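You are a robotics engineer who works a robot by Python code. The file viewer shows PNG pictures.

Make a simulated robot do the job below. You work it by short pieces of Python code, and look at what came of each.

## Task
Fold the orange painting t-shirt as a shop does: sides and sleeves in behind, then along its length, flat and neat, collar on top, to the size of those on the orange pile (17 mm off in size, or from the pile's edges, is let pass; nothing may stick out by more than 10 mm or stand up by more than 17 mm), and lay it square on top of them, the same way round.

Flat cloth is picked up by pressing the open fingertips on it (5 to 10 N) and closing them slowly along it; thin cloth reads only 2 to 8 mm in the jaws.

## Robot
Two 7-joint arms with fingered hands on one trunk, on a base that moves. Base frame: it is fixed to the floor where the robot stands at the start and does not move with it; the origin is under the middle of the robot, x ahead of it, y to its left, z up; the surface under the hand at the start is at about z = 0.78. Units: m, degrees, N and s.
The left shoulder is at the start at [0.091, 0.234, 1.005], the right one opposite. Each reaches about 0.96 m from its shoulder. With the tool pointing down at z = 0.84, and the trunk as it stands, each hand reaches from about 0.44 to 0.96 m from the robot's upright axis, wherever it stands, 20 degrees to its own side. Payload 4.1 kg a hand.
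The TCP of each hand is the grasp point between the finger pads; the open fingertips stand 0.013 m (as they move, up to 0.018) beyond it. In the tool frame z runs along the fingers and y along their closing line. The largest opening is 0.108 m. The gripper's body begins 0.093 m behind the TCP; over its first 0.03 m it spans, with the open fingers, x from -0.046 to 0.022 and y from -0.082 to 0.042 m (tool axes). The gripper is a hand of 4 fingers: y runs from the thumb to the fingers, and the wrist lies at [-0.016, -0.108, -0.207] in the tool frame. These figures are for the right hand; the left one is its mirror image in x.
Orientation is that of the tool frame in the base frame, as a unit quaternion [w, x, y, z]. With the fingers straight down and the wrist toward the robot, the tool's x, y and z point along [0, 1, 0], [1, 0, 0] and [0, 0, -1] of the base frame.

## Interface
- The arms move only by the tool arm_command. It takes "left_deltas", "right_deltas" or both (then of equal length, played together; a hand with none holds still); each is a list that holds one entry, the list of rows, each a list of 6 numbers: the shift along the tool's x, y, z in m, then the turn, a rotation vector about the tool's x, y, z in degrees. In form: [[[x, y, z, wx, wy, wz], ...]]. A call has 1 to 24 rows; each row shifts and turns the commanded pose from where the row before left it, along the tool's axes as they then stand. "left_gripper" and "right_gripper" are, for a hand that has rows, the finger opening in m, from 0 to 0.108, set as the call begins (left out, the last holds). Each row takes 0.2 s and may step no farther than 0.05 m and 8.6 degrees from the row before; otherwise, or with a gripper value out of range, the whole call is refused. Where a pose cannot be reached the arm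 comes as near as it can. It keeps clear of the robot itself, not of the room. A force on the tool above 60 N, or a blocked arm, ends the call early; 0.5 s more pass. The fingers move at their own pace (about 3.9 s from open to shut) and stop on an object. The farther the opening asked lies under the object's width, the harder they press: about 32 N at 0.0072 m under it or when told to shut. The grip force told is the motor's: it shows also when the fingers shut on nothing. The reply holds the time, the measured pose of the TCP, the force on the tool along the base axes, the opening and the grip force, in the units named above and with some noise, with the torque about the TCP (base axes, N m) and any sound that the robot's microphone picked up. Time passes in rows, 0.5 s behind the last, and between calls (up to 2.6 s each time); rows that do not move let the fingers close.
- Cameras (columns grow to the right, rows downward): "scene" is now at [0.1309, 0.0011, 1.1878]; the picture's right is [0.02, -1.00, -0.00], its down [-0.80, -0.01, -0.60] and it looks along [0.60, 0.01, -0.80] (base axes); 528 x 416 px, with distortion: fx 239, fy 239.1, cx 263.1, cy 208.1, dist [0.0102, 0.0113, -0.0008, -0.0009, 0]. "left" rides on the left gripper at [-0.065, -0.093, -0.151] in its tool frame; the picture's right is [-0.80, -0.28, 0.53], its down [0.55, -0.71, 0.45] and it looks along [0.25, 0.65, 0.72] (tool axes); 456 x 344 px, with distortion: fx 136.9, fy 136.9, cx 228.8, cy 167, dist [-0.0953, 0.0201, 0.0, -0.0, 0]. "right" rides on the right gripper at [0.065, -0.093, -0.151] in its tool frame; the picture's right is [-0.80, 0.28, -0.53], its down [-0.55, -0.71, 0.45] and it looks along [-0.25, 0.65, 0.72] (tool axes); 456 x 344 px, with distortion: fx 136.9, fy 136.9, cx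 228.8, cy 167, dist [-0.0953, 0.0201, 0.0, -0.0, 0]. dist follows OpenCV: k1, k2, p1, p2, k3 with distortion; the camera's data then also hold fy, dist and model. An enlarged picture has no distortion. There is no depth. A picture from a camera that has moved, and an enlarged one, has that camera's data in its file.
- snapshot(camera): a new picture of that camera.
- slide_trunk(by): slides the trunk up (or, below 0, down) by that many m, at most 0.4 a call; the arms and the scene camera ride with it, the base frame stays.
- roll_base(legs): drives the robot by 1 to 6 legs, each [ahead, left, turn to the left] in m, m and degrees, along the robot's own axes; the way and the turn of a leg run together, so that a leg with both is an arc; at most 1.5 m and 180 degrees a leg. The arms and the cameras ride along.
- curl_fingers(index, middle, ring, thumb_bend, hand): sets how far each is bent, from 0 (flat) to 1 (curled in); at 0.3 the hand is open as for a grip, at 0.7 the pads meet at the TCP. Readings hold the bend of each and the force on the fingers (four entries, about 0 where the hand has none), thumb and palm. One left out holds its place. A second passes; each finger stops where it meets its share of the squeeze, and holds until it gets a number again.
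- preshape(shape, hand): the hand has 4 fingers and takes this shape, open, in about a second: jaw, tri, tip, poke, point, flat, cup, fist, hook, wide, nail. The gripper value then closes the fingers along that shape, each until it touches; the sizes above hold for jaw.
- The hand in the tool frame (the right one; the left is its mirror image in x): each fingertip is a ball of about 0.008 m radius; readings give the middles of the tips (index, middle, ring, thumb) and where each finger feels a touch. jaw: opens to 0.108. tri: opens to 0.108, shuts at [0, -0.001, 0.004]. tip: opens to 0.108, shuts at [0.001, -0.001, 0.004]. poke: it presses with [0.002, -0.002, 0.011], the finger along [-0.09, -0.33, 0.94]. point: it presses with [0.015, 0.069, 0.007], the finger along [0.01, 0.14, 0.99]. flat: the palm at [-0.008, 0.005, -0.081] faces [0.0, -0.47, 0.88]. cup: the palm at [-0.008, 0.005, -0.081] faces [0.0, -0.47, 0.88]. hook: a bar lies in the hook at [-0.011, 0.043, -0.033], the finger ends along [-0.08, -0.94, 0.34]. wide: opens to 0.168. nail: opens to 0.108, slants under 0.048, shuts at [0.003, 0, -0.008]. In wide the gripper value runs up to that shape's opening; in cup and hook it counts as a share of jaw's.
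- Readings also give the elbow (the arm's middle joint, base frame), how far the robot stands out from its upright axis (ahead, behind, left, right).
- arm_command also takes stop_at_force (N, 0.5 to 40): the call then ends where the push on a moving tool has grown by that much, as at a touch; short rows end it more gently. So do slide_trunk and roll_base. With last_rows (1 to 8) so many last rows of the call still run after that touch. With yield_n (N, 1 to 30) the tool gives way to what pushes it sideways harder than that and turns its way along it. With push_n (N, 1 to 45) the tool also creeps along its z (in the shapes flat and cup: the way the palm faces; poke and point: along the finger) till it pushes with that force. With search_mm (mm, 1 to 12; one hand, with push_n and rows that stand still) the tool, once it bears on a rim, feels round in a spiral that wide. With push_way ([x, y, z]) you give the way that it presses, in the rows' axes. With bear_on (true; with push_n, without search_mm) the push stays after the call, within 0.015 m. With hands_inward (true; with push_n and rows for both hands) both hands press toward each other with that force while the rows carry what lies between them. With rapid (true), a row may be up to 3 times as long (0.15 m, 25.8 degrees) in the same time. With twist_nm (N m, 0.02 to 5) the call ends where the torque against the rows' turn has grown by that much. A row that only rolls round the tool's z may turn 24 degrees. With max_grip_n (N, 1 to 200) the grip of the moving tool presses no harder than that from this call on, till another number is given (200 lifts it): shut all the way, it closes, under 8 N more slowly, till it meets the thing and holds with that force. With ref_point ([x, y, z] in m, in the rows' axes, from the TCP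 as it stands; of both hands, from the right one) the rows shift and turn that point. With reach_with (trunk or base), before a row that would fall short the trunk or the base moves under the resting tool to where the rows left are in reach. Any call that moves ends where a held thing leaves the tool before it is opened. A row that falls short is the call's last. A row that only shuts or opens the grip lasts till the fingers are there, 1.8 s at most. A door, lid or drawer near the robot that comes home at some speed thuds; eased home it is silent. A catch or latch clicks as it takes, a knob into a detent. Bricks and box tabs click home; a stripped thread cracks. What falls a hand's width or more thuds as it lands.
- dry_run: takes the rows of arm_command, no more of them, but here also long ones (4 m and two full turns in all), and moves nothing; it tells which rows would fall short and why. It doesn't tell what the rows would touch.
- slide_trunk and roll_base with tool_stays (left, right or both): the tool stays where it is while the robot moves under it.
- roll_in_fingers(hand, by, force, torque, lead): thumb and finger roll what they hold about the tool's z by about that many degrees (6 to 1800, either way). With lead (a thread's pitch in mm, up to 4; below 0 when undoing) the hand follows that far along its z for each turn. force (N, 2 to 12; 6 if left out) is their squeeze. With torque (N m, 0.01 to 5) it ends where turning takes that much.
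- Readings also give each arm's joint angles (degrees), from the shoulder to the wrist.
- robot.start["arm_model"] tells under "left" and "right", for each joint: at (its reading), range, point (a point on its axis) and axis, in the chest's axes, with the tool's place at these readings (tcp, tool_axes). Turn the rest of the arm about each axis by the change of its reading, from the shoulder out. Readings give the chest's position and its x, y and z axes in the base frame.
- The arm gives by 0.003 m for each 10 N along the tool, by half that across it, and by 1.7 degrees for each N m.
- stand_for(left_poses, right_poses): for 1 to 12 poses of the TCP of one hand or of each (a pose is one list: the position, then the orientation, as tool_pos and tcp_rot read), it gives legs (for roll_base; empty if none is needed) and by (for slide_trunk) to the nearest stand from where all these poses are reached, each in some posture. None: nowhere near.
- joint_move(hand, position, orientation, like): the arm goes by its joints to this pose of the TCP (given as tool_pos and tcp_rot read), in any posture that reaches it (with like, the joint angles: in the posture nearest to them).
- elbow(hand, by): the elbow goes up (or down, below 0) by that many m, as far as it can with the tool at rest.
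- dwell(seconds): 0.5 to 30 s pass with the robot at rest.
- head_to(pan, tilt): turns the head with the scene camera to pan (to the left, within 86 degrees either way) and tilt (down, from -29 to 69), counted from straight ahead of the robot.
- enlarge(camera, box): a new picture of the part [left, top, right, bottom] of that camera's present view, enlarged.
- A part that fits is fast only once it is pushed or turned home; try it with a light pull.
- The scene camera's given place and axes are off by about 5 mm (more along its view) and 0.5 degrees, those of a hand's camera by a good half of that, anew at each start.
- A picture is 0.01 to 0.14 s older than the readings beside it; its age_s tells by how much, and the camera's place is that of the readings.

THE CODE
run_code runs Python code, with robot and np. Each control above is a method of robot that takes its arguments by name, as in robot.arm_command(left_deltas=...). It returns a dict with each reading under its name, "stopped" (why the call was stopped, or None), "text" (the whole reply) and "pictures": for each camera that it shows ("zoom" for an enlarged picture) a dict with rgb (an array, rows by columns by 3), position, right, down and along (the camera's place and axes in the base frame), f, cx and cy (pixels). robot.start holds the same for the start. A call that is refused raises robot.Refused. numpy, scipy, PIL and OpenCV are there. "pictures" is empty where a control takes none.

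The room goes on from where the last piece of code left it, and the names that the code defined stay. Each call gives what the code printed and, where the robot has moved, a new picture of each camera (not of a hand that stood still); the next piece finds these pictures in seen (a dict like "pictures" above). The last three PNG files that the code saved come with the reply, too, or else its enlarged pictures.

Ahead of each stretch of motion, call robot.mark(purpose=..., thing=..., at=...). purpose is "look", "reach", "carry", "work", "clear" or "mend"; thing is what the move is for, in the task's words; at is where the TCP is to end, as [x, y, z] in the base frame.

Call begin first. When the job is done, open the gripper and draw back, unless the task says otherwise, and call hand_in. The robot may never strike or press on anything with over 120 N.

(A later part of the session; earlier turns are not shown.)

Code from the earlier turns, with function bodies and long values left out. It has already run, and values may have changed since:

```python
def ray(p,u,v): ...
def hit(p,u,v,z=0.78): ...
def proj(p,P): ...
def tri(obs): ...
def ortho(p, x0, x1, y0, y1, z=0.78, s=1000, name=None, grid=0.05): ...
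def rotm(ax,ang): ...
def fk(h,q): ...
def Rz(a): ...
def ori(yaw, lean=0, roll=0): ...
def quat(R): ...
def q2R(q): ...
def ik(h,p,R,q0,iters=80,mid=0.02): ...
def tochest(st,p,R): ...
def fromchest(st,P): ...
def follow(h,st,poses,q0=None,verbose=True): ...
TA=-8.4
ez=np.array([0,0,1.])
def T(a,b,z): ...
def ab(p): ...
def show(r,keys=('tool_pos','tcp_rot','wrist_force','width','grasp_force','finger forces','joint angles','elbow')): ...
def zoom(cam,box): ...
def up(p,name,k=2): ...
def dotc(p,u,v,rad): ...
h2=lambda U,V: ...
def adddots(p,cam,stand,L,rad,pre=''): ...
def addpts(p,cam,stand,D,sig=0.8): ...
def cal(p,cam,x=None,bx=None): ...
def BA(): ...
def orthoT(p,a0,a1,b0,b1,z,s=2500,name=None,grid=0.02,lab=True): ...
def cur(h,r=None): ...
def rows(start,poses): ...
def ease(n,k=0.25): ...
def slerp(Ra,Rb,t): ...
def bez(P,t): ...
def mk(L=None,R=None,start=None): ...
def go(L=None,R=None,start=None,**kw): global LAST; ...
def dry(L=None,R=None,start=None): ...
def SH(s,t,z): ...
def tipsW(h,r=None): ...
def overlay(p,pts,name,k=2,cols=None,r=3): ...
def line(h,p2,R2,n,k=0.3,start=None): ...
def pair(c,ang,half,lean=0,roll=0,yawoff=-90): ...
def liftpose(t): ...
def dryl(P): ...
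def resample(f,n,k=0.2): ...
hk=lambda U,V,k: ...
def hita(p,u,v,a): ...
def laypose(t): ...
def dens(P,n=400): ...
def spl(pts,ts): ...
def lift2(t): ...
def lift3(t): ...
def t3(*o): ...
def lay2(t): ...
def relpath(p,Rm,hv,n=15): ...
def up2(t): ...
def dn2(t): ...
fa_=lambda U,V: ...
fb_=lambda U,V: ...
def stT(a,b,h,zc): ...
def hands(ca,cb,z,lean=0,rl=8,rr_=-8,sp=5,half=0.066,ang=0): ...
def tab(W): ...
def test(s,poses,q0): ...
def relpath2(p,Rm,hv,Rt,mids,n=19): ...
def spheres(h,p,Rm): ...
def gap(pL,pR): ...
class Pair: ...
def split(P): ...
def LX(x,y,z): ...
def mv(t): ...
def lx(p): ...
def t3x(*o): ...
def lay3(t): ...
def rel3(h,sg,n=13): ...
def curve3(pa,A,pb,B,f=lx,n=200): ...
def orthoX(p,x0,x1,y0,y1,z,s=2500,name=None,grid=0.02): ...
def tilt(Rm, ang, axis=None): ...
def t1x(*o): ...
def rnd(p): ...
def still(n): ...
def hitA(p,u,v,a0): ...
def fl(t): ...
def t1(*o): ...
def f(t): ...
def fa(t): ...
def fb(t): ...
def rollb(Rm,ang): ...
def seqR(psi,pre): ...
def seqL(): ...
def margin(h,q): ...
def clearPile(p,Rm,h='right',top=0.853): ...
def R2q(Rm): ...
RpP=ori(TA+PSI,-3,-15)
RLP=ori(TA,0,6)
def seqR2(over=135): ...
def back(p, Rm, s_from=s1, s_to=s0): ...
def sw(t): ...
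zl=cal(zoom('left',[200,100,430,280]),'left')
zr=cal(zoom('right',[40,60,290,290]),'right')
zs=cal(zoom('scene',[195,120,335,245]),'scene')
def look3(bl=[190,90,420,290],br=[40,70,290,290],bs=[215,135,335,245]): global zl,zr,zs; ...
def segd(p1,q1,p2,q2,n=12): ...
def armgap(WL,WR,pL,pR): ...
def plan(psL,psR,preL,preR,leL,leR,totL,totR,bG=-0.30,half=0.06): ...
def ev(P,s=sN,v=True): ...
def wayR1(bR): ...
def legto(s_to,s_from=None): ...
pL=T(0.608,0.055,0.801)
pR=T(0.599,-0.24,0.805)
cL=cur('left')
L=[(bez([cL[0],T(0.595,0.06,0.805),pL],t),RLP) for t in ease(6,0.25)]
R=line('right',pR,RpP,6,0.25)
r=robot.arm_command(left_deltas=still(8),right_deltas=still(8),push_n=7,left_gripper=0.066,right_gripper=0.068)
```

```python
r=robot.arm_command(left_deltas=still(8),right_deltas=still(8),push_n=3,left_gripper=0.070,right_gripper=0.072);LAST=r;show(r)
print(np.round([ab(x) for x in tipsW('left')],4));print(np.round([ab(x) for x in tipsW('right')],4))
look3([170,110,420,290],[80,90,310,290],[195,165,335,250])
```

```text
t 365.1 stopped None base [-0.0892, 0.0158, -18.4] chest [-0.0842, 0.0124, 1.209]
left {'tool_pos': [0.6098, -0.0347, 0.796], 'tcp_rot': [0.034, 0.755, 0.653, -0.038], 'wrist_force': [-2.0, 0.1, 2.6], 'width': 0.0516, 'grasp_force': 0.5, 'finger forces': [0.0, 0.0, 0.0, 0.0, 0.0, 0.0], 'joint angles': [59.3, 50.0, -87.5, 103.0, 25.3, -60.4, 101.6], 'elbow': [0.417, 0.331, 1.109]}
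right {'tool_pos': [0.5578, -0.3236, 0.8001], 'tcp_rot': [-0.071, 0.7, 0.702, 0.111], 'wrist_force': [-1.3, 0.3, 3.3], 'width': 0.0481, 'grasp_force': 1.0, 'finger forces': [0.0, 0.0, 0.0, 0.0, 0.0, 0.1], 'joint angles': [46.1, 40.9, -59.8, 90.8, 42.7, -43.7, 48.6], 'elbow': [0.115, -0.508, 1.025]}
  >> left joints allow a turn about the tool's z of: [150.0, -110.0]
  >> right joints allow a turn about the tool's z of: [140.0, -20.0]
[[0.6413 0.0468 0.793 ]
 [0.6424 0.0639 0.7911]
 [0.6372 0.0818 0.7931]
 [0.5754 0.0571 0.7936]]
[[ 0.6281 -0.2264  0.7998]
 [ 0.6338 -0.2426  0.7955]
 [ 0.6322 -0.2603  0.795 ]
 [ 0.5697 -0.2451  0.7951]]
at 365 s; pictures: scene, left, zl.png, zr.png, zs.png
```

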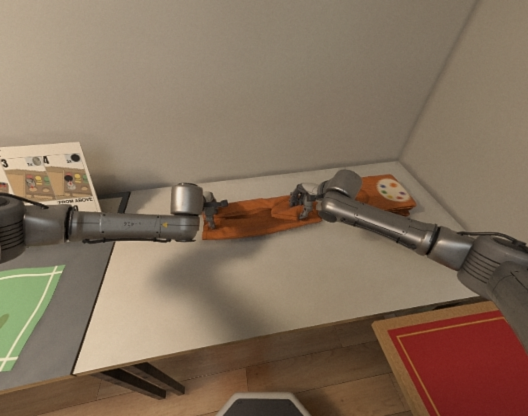

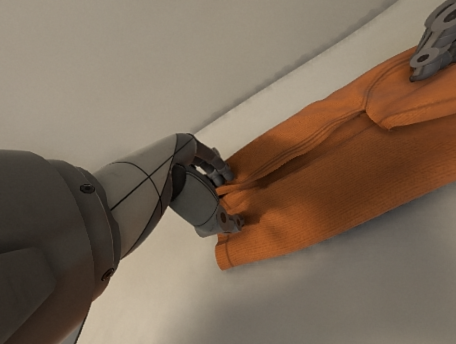

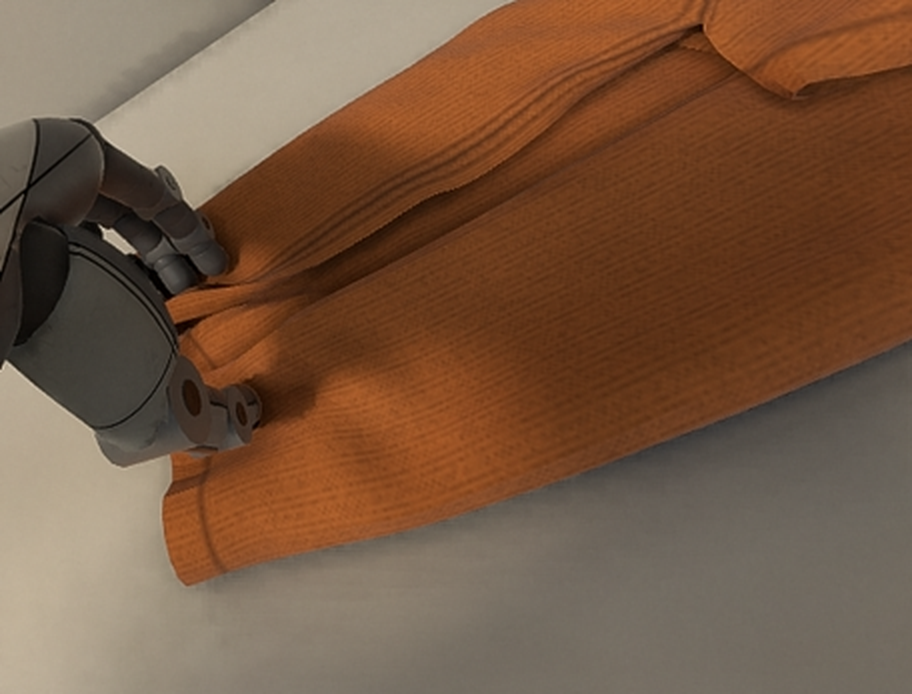

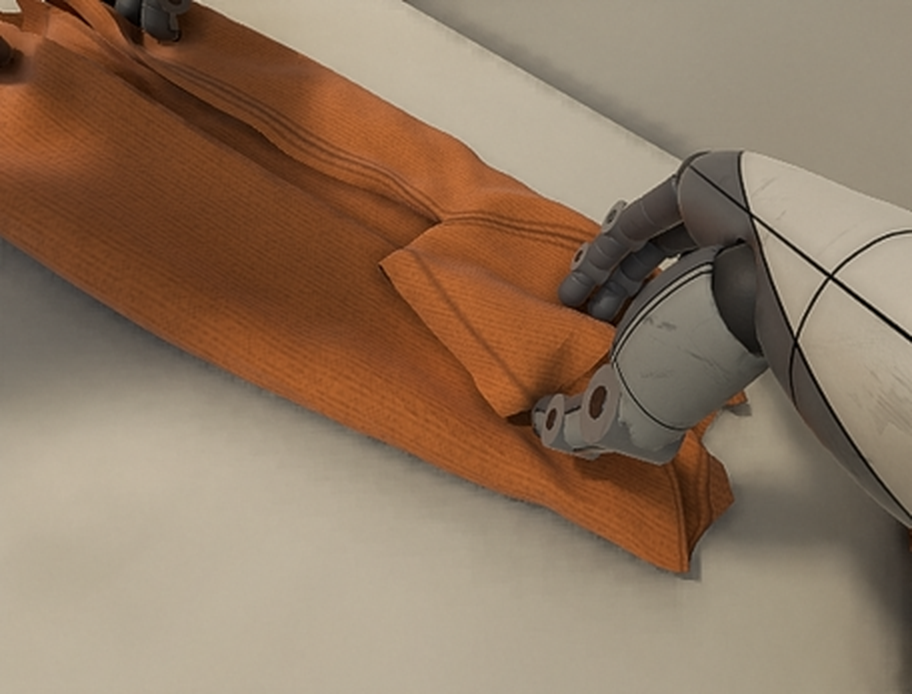

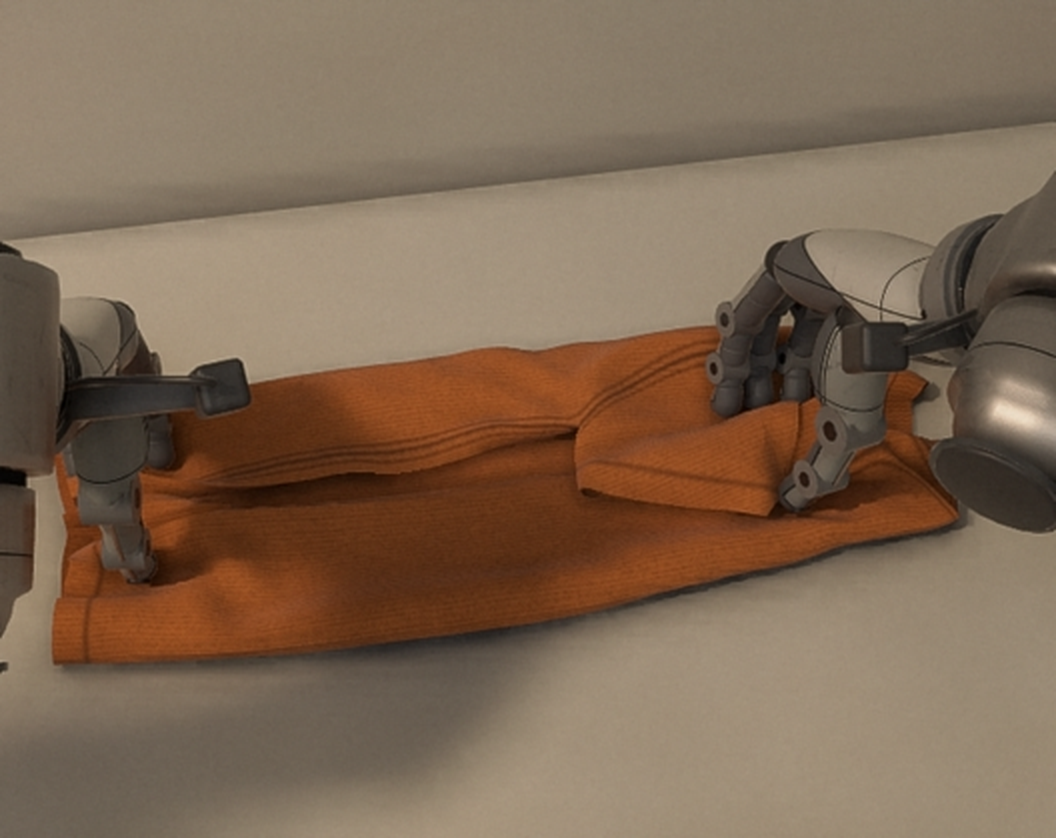

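```python
cL,cR=cur('left'),cur('right')
pL=T(0.60,0.085,0.905);pR=T(0.59,-0.265,0.915)
robot.mark(purpose='clear',thing='orange painting t-shirt',at=rnd(pR))
tt=ease(8,0.4)
L=[(bez([cL[0],cL[0]+0.07*ez,pL],t),RLP) for t in tt];R=[(bez([cR[0],cR[0]+0.07*ez,pR],t),RpP) for t in tt]
r=go(L,R,left_gripper=0.052,right_gripper=0.055)
look3([200,110,400,290],[90,110,300,290],[195,170,335,255])
```

```text
t 367.5 stopped None base [-0.0892, 0.0158, -18.4] chest [-0.0836, 0.0122, 1.2093]
left {'tool_pos': [0.607, -0.0035, 0.9035], 'tcp_rot': [0.034, 0.755, 0.653, -0.04], 'wrist_force': [1.0, 0.0, -1.3], 'width': 0.0519, 'grasp_force': 0.1, 'finger forces': [0.0, 0.1, 0.0, 0.1, 0.1, 0.0], 'joint angles': [66.1, 60.6, -83.6, 115.8, 35.7, -65.4, 97.8], 'elbow': [0.415, 0.374, 1.18]}
right {'tool_pos': [0.545, -0.3487, 0.9126], 'tcp_rot': [-0.074, 0.7, 0.701, 0.111], 'wrist_force': [-1.3, -0.1, -1.1], 'width': 0.0531, 'grasp_force': 0.2, 'finger forces': [0.1, 0.0, 0.1, 0.0, 0.0, 0.0], 'joint angles': [51.5, 50.1, -55.1, 102.1, 52.4, -52.4, 49.0], 'elbow': [0.106, -0.548, 1.086]}
  >> left joints allow a turn about the tool's z of: [50.0, -100.0]
  >> right joints allow a turn about the tool's z of: [160.0, -110.0]
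left off mm [ 1.   0.1 -1.5] deg [-0.   0.1  0.1]
right off mm [ 0.  -0.4 -2.4] deg [0.1 0.  0.1]
at 368 s; pictures: scene, right, left, zl.png, zr.png, zs.png
```

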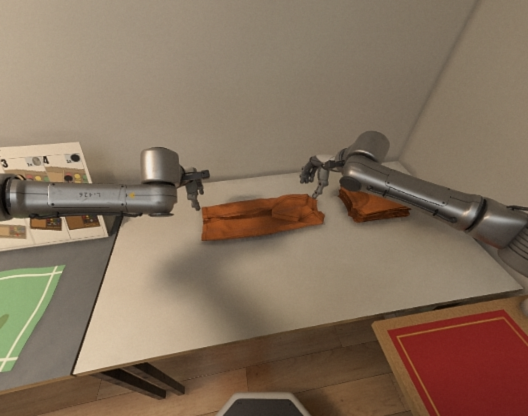

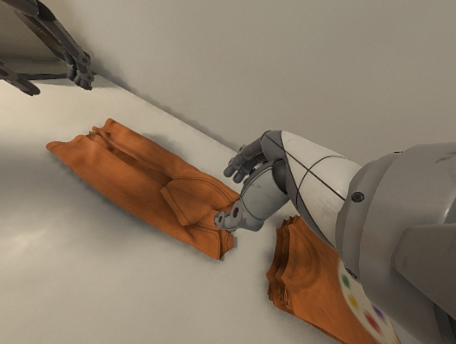

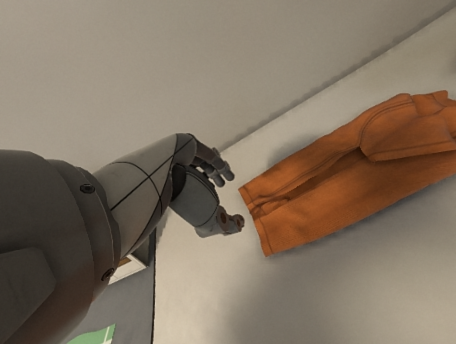

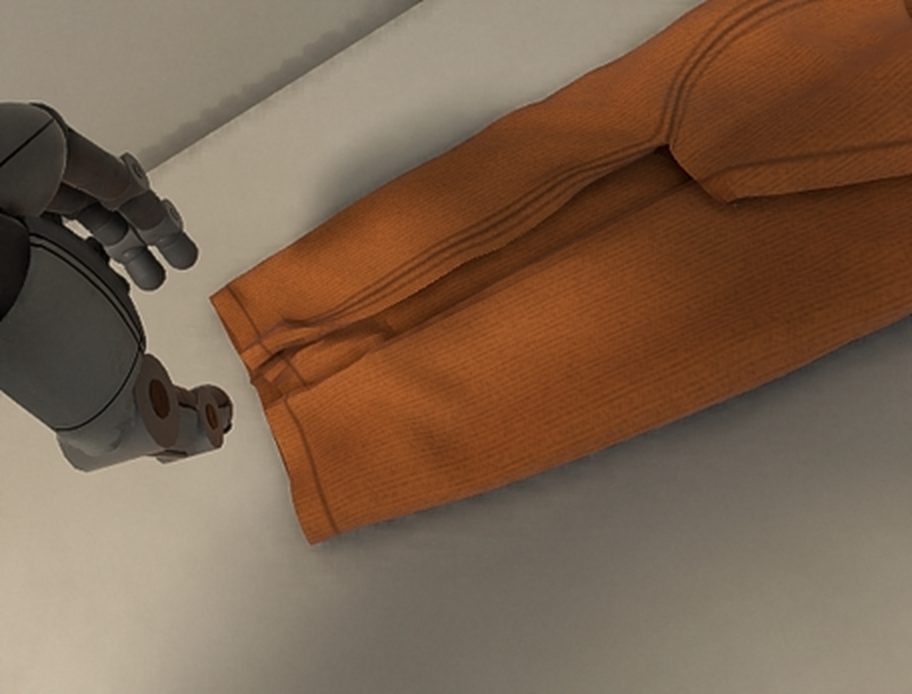

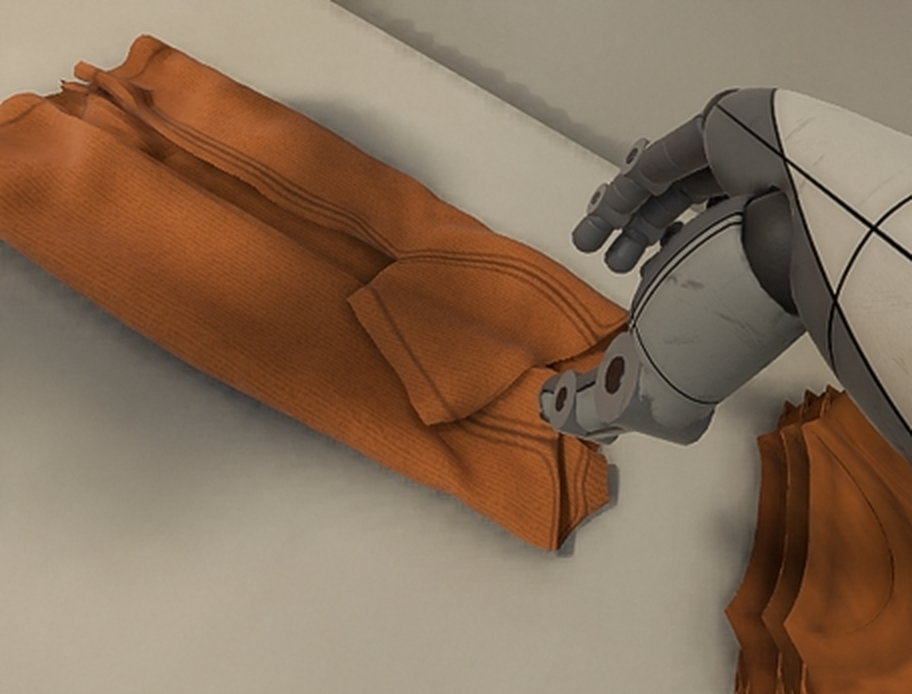

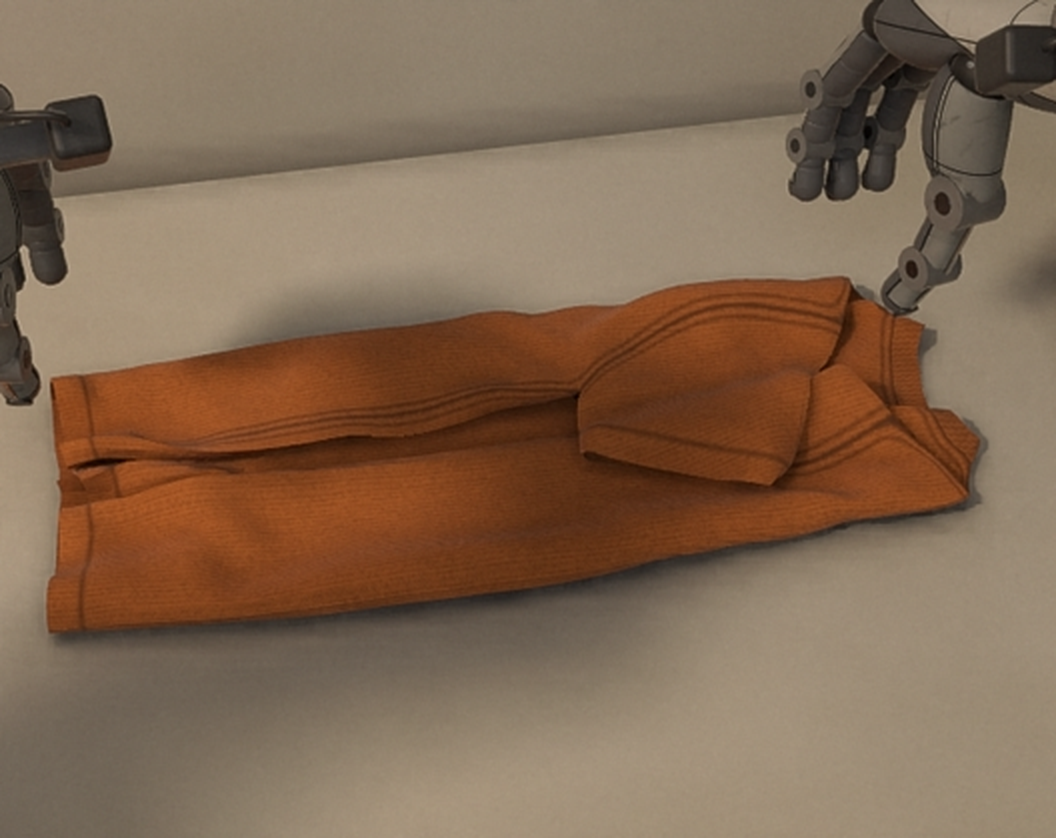

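```python
orthoT(zs,0.48,0.74,-0.37,0.13,0.787,2200,'o.png')
print('near shoulder',t3((zr,553,549),(zs,968,501)))
print('near collar tip',t3((zr,609,503),(zs,980,440)))
print('sleeve tip',t3((zr,427,425),(zs,772,485)))
print('sleeve corner',t3((zr,348,298),(zs,582,452),(zl,730,203)))
print('armpit',t3((zr,398,260),(zs,578,392),(zl,668,145)))
print('sleeve ridge',t3((zr,532,366),(zs,808,372)))
print('hem far',t3((zr,143,36),(zs,52,379),(zl,210,298)))
print('hem near',t3((zs,50,631),(zl,310,544)))
print('hem A edge',t3((zr,78,64),(zs,66,462),(zl,254,370)))
zl2=cal(zoom('left',[340,70,456,190]),'left');up(zl2,'zl2.png',2)
zs2=cal(zoom('scene',[285,185,335,235]),'scene');up(zs2,'zs2.png',2)
```

```text
near shoulder (array([ 0.5389, -0.3165,  0.7795]), array([1.2, 1.2]))
near collar tip (array([ 0.5724, -0.3348,  0.7812]), array([0.2, 0.2]))
sleeve tip (array([ 0.5537, -0.2261,  0.7925]), array([1.3, 1.3]))
sleeve corner (array([ 0.586 , -0.1449,  0.7948]), array([3. , 0.7, 2.4]))
armpit (array([ 0.6222, -0.1506,  0.7968]), array([2.7, 1. , 2. ]))
sleeve ridge (array([ 0.6068, -0.2577,  0.806 ]), array([0., 0.]))
hem far (array([0.6651, 0.0954, 0.805 ]), array([1.7, 0.9, 0.9]))
hem near (array([0.5292, 0.0983, 0.7879]), array([0.1, 0.1]))
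hem A edge (array([0.6155, 0.0887, 0.8032]), array([7.4, 3. , 4.7]))
at 368 s; pictures: o.png, zl2.png, zs2.png
```

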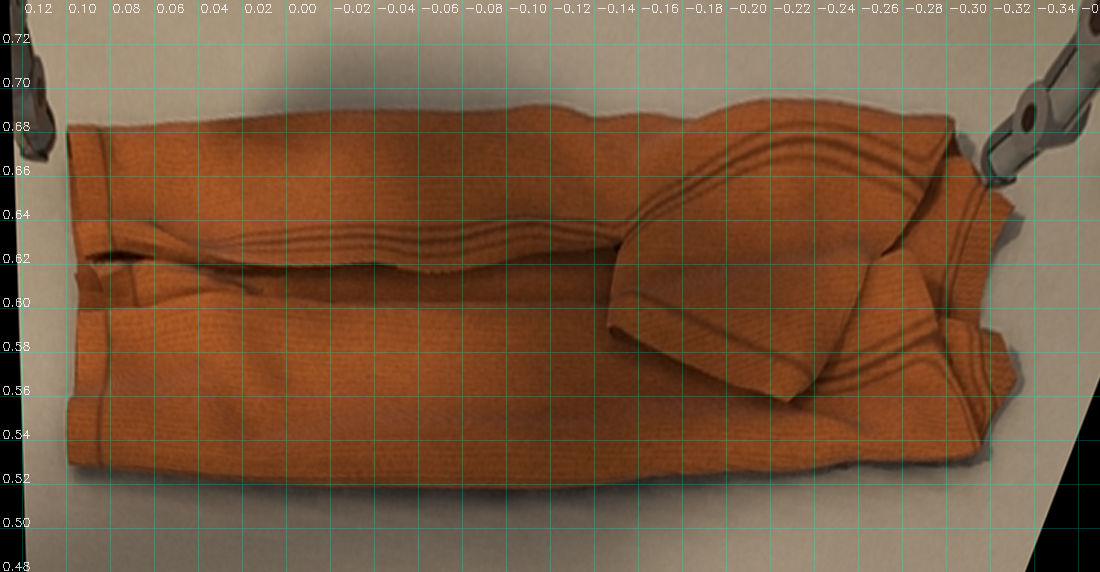

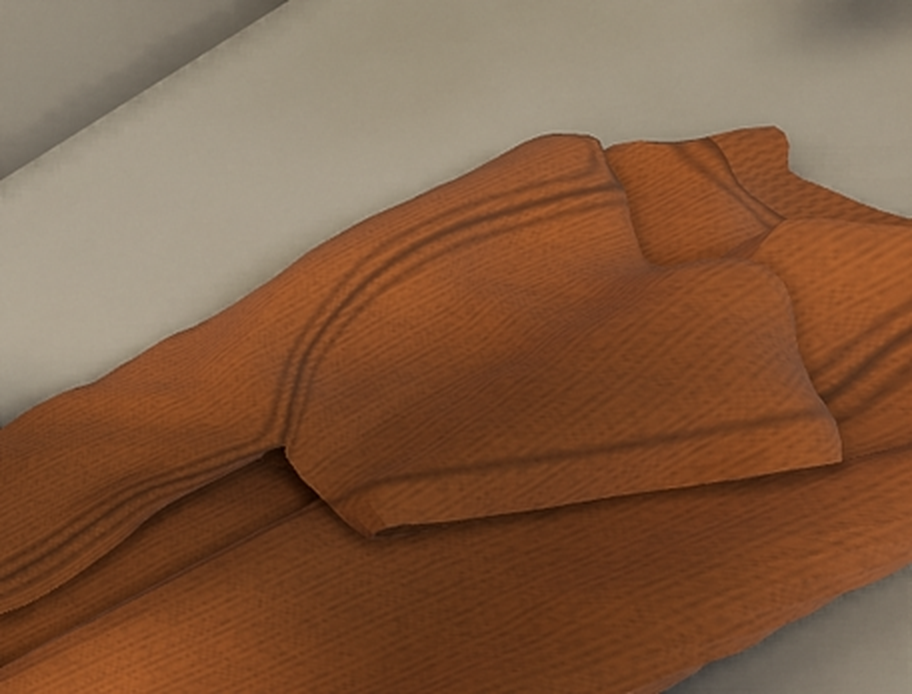

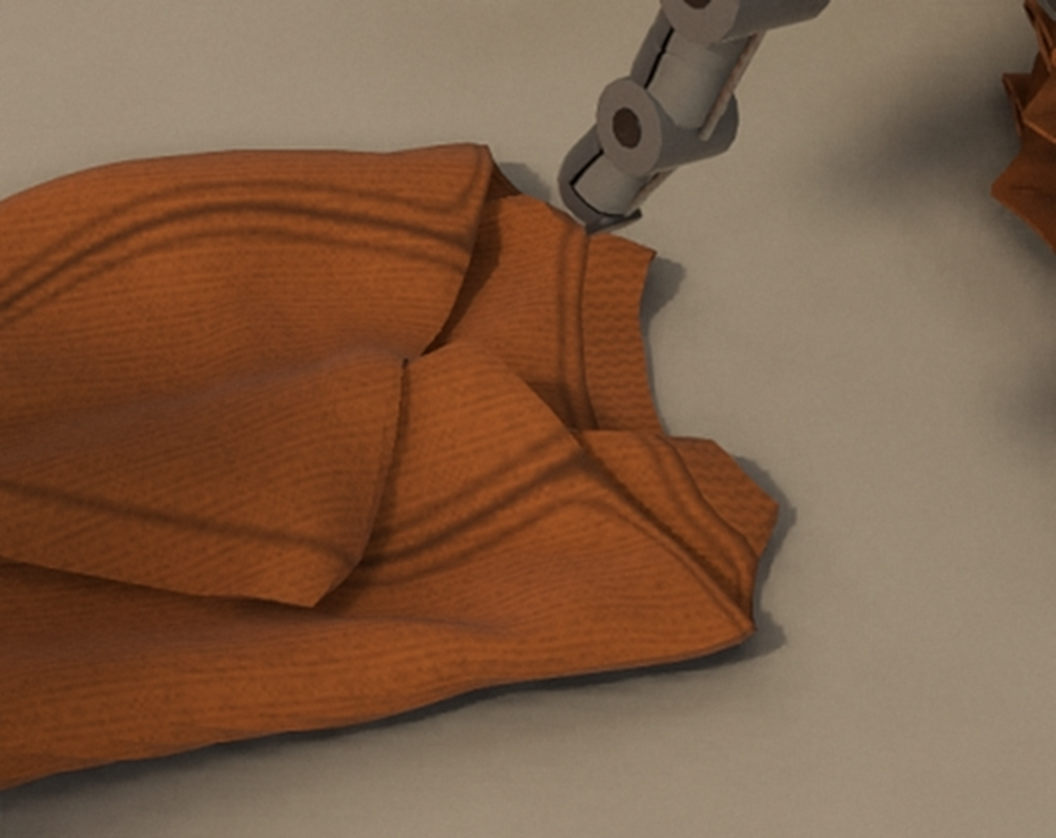

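```python
look3([235,170,305,240],[40,105,130,175],[196,198,236,244])
```

```text
at 368 s; pictures: zl.png, zr.png, zs.png
```

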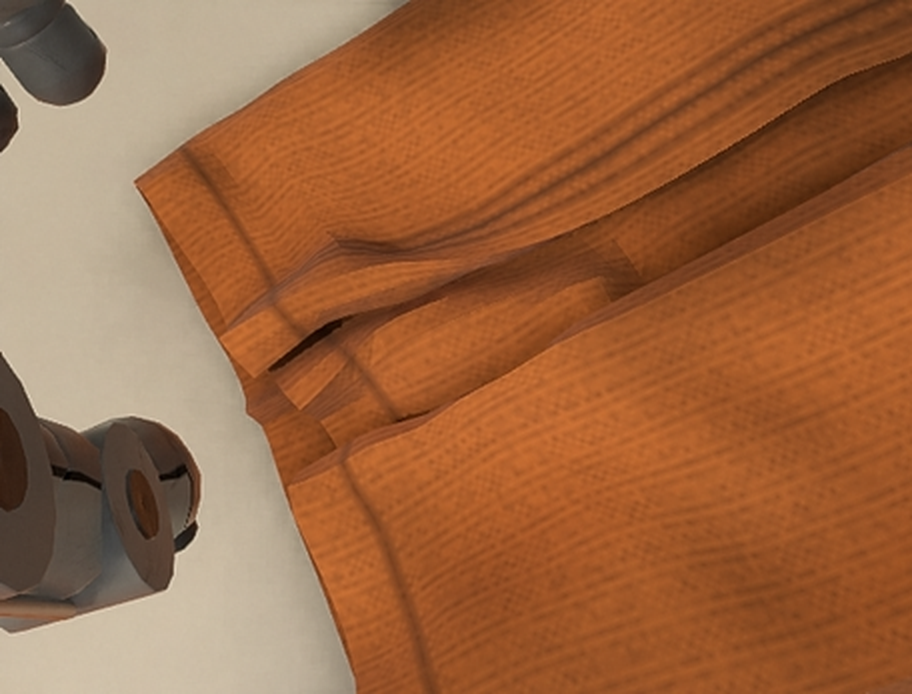

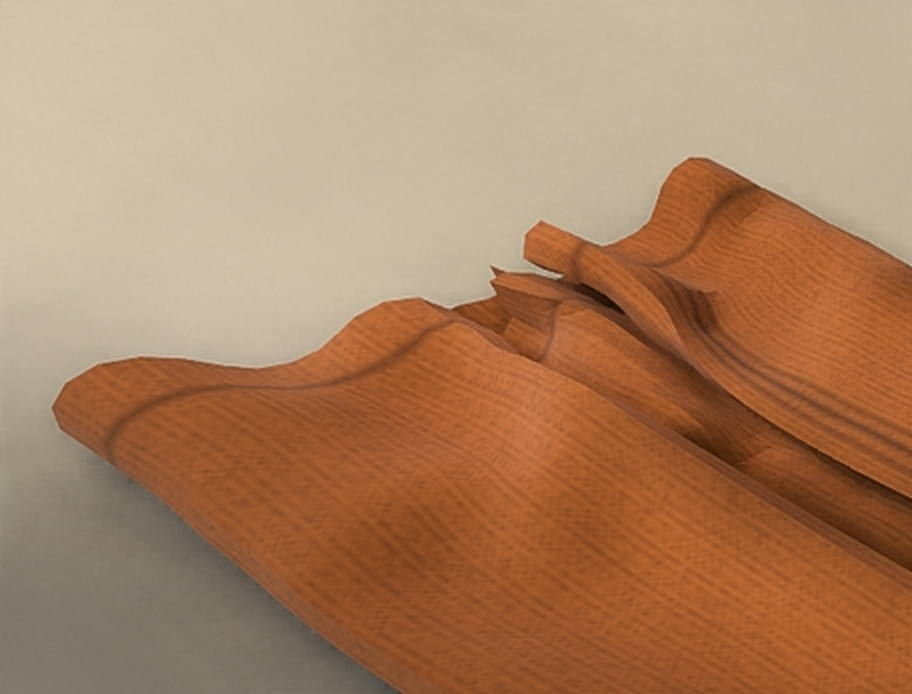

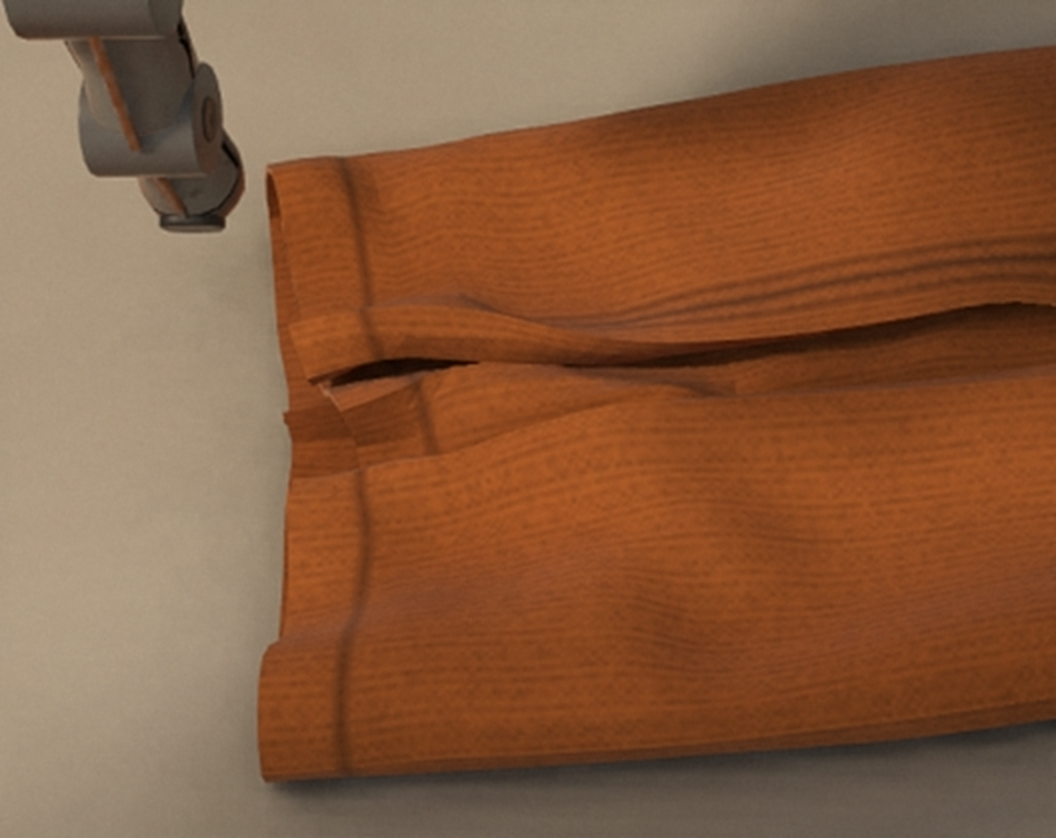

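```python
print('near corner top',t3((zr,130,358),(zs,268,648)))
print('near corner',t3((zr,55,415),(zs,262,770)))
print('B edge',t3((zr,415,299),(zs,290,478),(zl,290,482)))
print('back ridge',t3((zr,492,267),(zs,325,390),(zl,272,375)))
print('A edge',t3((zr,527,255),(zs,310,380),(zl,268,372)))
print('A top',t3((zr,540,222),(zs,290,322),(zl,220,335)))
print('far corner',t3((zr,692,158),(zs,268,165),(zl,137,181)))
print('A kink',t3((zr,716,292),(zs,462,297),(zl,330,236)))
print('ridge end',t3((zr,735,463),(zs,730,392),(zl,615,298)))
```

```text
near corner top (array([0.5471, 0.0955, 0.8026]), array([0.7, 0.7]))
near corner (array([0.5312, 0.0995, 0.791 ]), array([2.5, 2.5]))
B edge (array([0.5925, 0.0921, 0.7955]), array([1.8, 1.2, 1.5]))
back ridge (array([0.6087, 0.0852, 0.802 ]), array([1. , 1.7, 1.5]))
A edge (array([0.6143, 0.0874, 0.7992]), array([3.7, 2.2, 2.7]))
A top (array([0.6231, 0.0912, 0.805 ]), array([2. , 0.7, 1.5]))
far corner (array([0.6654, 0.0955, 0.8053]), array([1.8, 0.8, 1.3]))
A kink (array([0.639 , 0.0617, 0.7902]), array([3.4, 1.5, 1.9]))
ridge end (array([0.6032, 0.0133, 0.7865]), array([2.2, 3.5, 5.4]))
at 368 s; pictures: none, as the robot has not moved
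```

```python
cL=cur('left');RL8=ori(TA,0,8)
pL=T(0.606,0.066,0.799)
robot.mark(purpose='mend',thing='orange painting t-shirt, press the ridge at the hem flat',at=rnd(pL))
L=[(bez([cL[0],T(0.606,0.066,0.86),pL],t),RL8) for t in ease(11,0.4)]
r=go(L,None,left_gripper=0.004)
r=robot.arm_command(left_deltas=still(6),push_n=14);LAST=r;show(r)
print(np.round([ab(x) for x in tipsW('left')],4))
look3([200,140,310,250],[30,95,130,185],[186,195,236,248])
```

```text
t 370.2 stopped None base [-0.0892, 0.0158, -18.4] chest [-0.0838, 0.0121, 1.2099]
left {'tool_pos': [0.6083, -0.0235, 0.7994], 'tcp_rot': [0.045, 0.757, 0.65, -0.055], 'wrist_force': [-1.0, 0.8, 3.8], 'width': 0.007, 'grasp_force': 10.1, 'finger forces': [0.0, 0.1, 0.1, 0.1, 0.1, 0.0], 'joint angles': [57.6, 52.4, -86.1, 104.5, 24.7, -57.8, 101.5], 'elbow': [0.41, 0.349, 1.11]}
right {'tool_pos': [0.5449, -0.3488, 0.9127], 'tcp_rot': [-0.074, 0.7, 0.701, 0.111], 'wrist_force': [-1.4, -0.4, -0.3], 'width': 0.0531, 'grasp_force': 0.0, 'finger forces': [0.0, 0.0, 0.0, 0.0, 0.0, 0.1], 'joint angles': [51.4, 50.1, -55.2, 102.0, 52.3, -52.4, 49.0], 'elbow': [0.106, -0.5479, 1.087]}
  >> left joints allow a turn about the tool's z of: [170.0, -110.0]
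left off mm [-0.8 -0.3  0.4] deg [-0.1  0.2 -0.3]
t 371.9 stopped None base [-0.0892, 0.0158, -18.4] chest [-0.0849, 0.0122, 1.2099]
left {'tool_pos': [0.6088, -0.025, 0.7942], 'tcp_rot': [0.046, 0.757, 0.65, -0.052], 'wrist_force': [2.1, 1.1, 13.3], 'width': 0.0017, 'grasp_force': 1.3, 'finger forces': [0.0, 0.0, 0.0, 0.1, 0.0, 0.0], 'joint angles': [57.1, 51.7, -86.1, 103.5, 24.0, -57.5, 101.4], 'elbow': [0.41, 0.346, 1.105]}
right {'tool_pos': [0.5445, -0.3488, 0.9129], 'tcp_rot': [-0.073, 0.7, 0.701, 0.111], 'wrist_force': [-1.0, -0.5, -0.3], 'width': 0.0531, 'grasp_force': 0.1, 'finger forces': [0.1, 0.1, 0.2, 0.0, 0.1, 0.1], 'joint angles': [51.5, 50.0, -55.2, 101.9, 52.4, -52.3, 48.9], 'elbow': [0.106, -0.547, 1.086]}
  >> left joints allow a turn about the tool's z of: [160.0, -110.0]
[[0.6091 0.0548 0.7915]
 [0.6102 0.0739 0.7913]
 [0.6063 0.0909 0.7899]
 [0.5968 0.0629 0.7914]]
at 372 s; pictures: scene, left, zl.png, zr.png, zs.png
```

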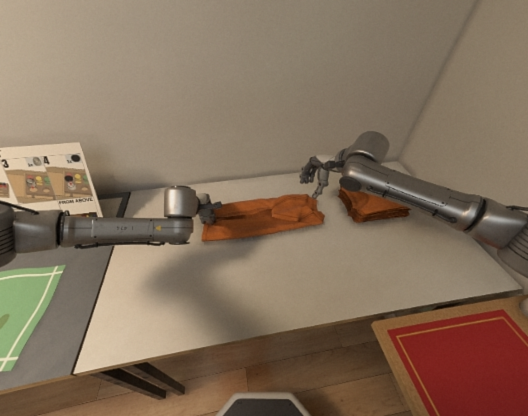

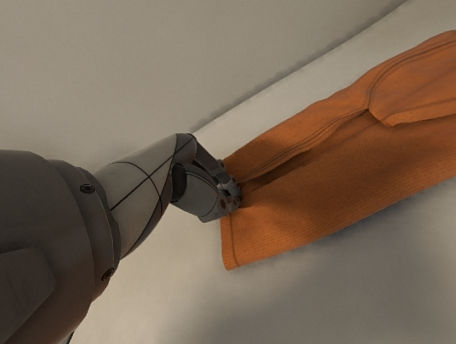

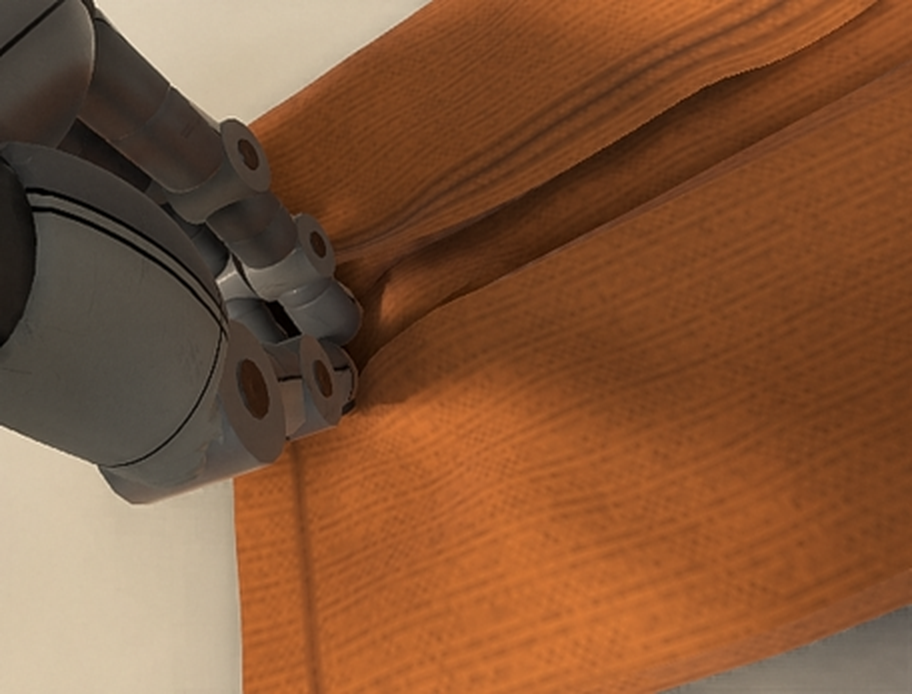

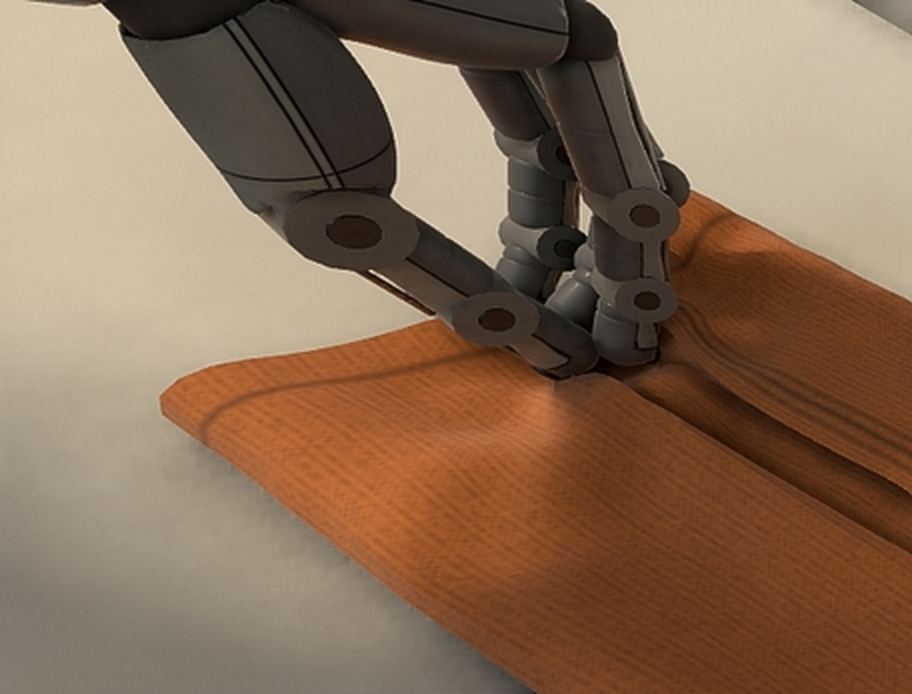

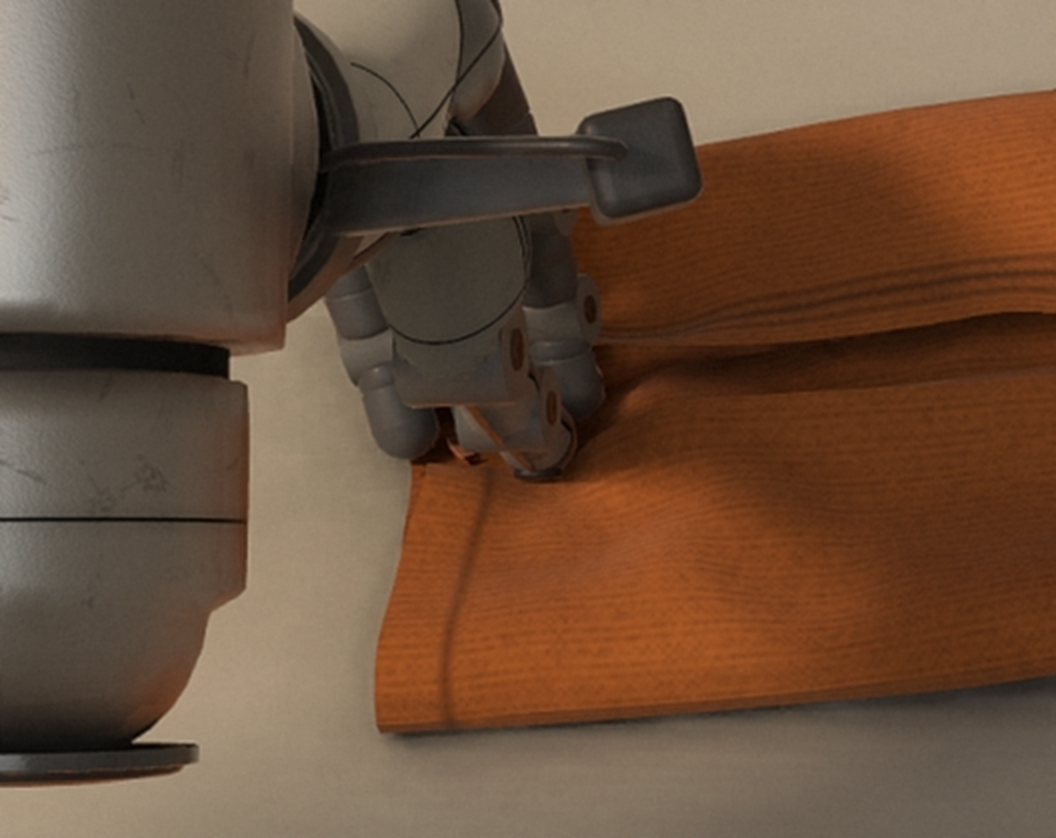

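```python
cL=cur('left')
pL=T(0.60,0.066,0.845)
robot.mark(purpose='mend',thing='orange painting t-shirt, press the hem corners flat',at=rnd(pL))
L=[(cL[0]+(pL-cL[0])*t,RL8) for t in ease(6,0.4)]
r=go(L,None,left_gripper=0.108)
look3([200,140,310,250],[30,95,130,185],[186,195,236,248])
```

```text
t 373.4 stopped None base [-0.0892, 0.0158, -18.4] chest [-0.0837, 0.0121, 1.2099]
left {'tool_pos': [0.6029, -0.0223, 0.84], 'tcp_rot': [0.045, 0.755, 0.653, -0.053], 'wrist_force': [-0.5, 0.2, -1.4], 'width': 0.1044, 'grasp_force': 0.1, 'finger forces': [0.0, 0.0, 0.0, 0.0, 0.1, 0.0], 'joint angles': [59.7, 55.0, -83.9, 109.9, 28.2, -62.0, 100.5], 'elbow': [0.412, 0.358, 1.13]}
right {'tool_pos': [0.5449, -0.3488, 0.9129], 'tcp_rot': [-0.074, 0.7, 0.701, 0.111], 'wrist_force': [-1.7, -0.5, 0.1], 'width': 0.0531, 'grasp_force': 0.0, 'finger forces': [0.1, 0.0, 0.0, 0.0, 0.1, 0.1], 'joint angles': [51.5, 50.1, -55.1, 102.1, 52.3, -52.4, 49.0], 'elbow': [0.106, -0.548, 1.087]}
  >> left joints allow a turn about the tool's z of: [360.0, -100.0]
left off mm [-0.3  0.1 -5. ] deg [0.  0.1 0.1]
at 373 s; pictures: scene, left, zl.png, zr.png, zs.png
```

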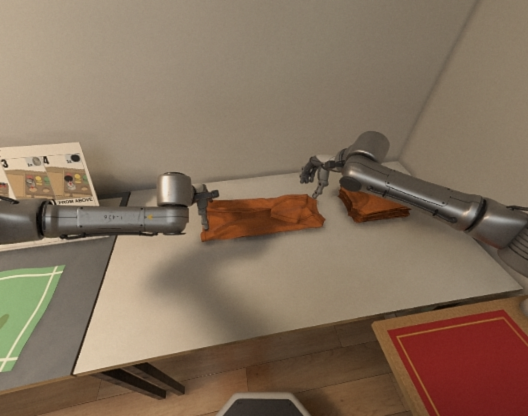

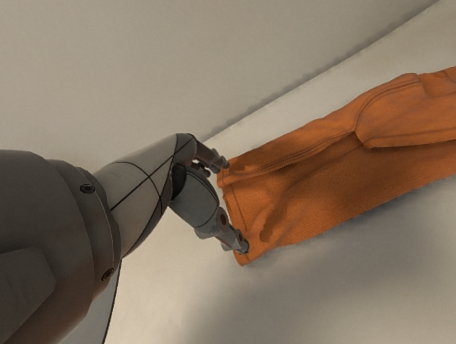

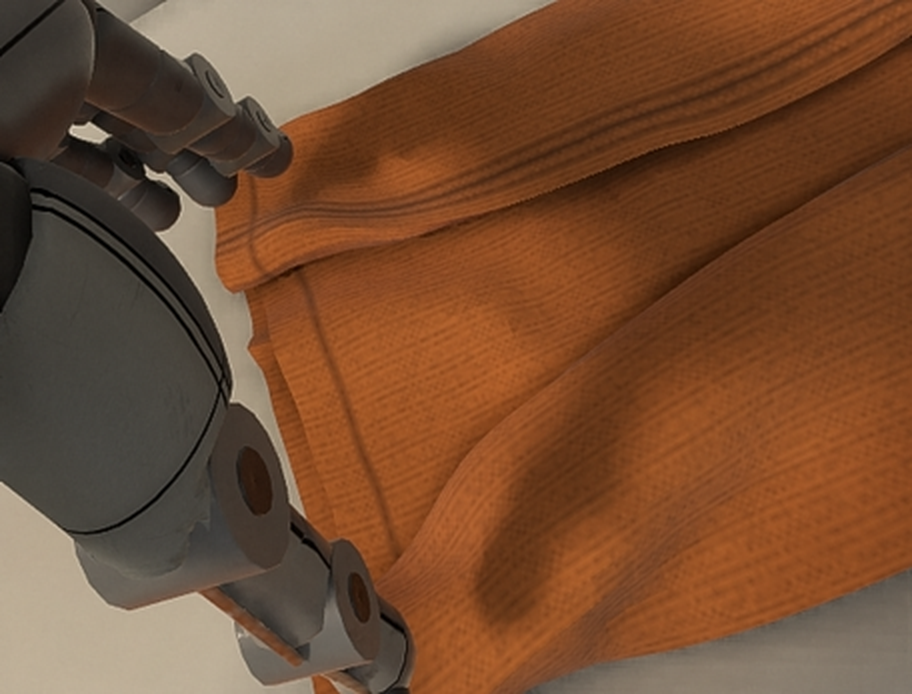

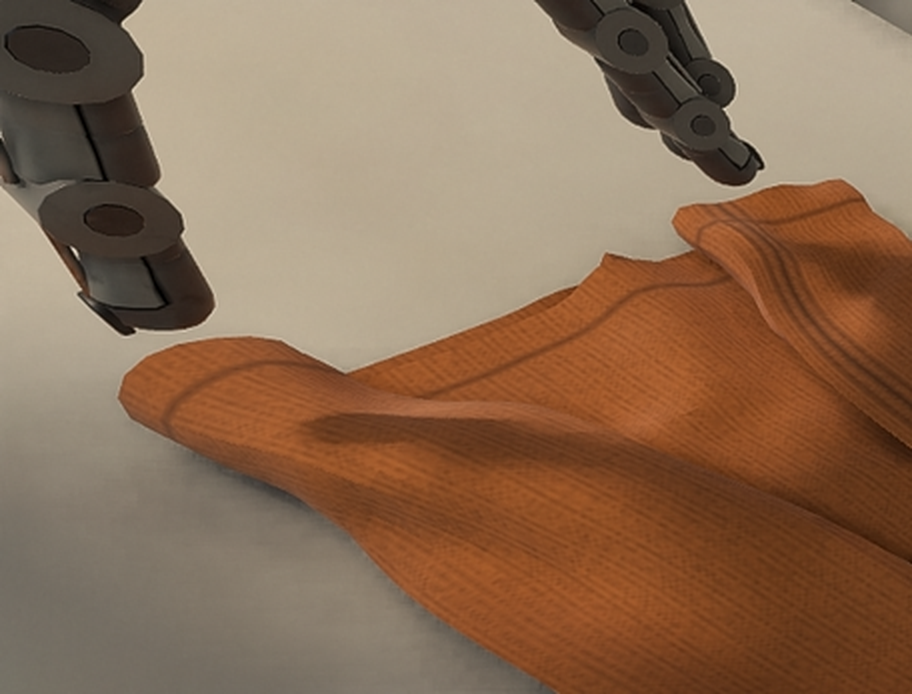

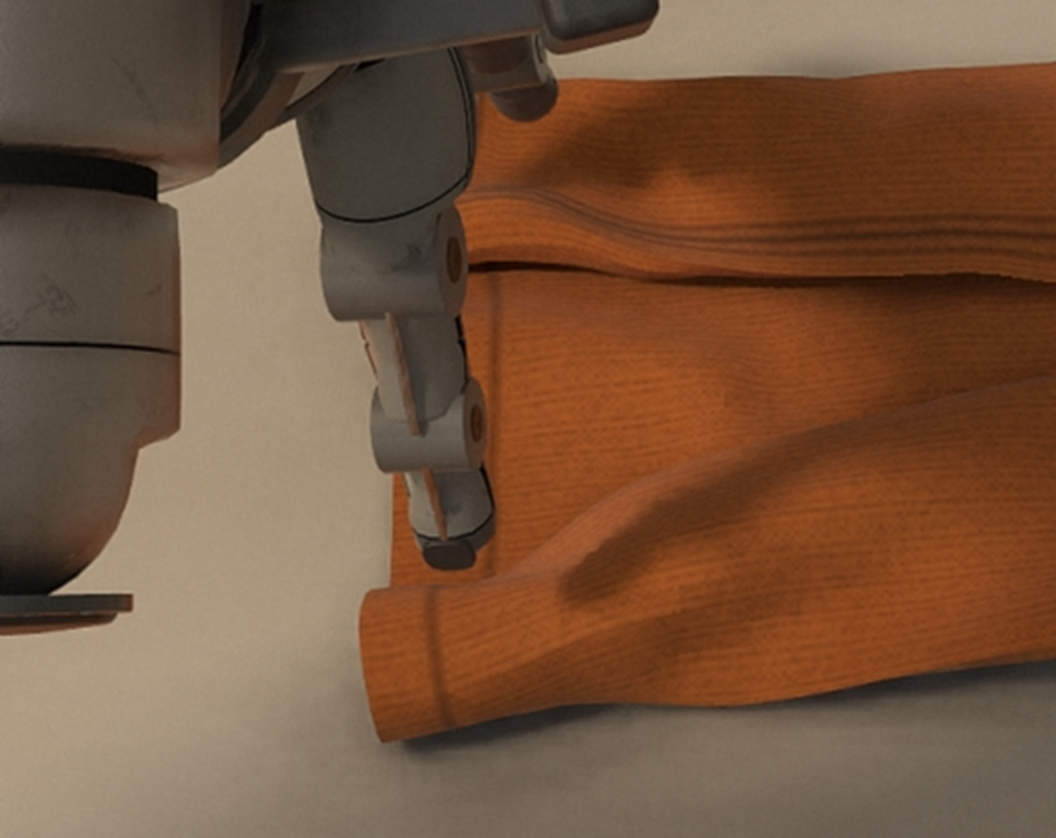

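```python
look3([215,185,335,280],[25,100,125,185],[186,205,246,250])
orthoT(zs,0.48,0.70,-0.10,0.14,0.79,3500,'o.png')
print(np.round([ab(x) for x in tipsW('left')],4))
```

```text
[[0.6586 0.0572 0.8369]
 [0.6615 0.075  0.8347]
 [0.6614 0.0932 0.8356]
 [0.5384 0.0721 0.8372]]
at 373 s; pictures: zr.png, zs.png, o.png
```

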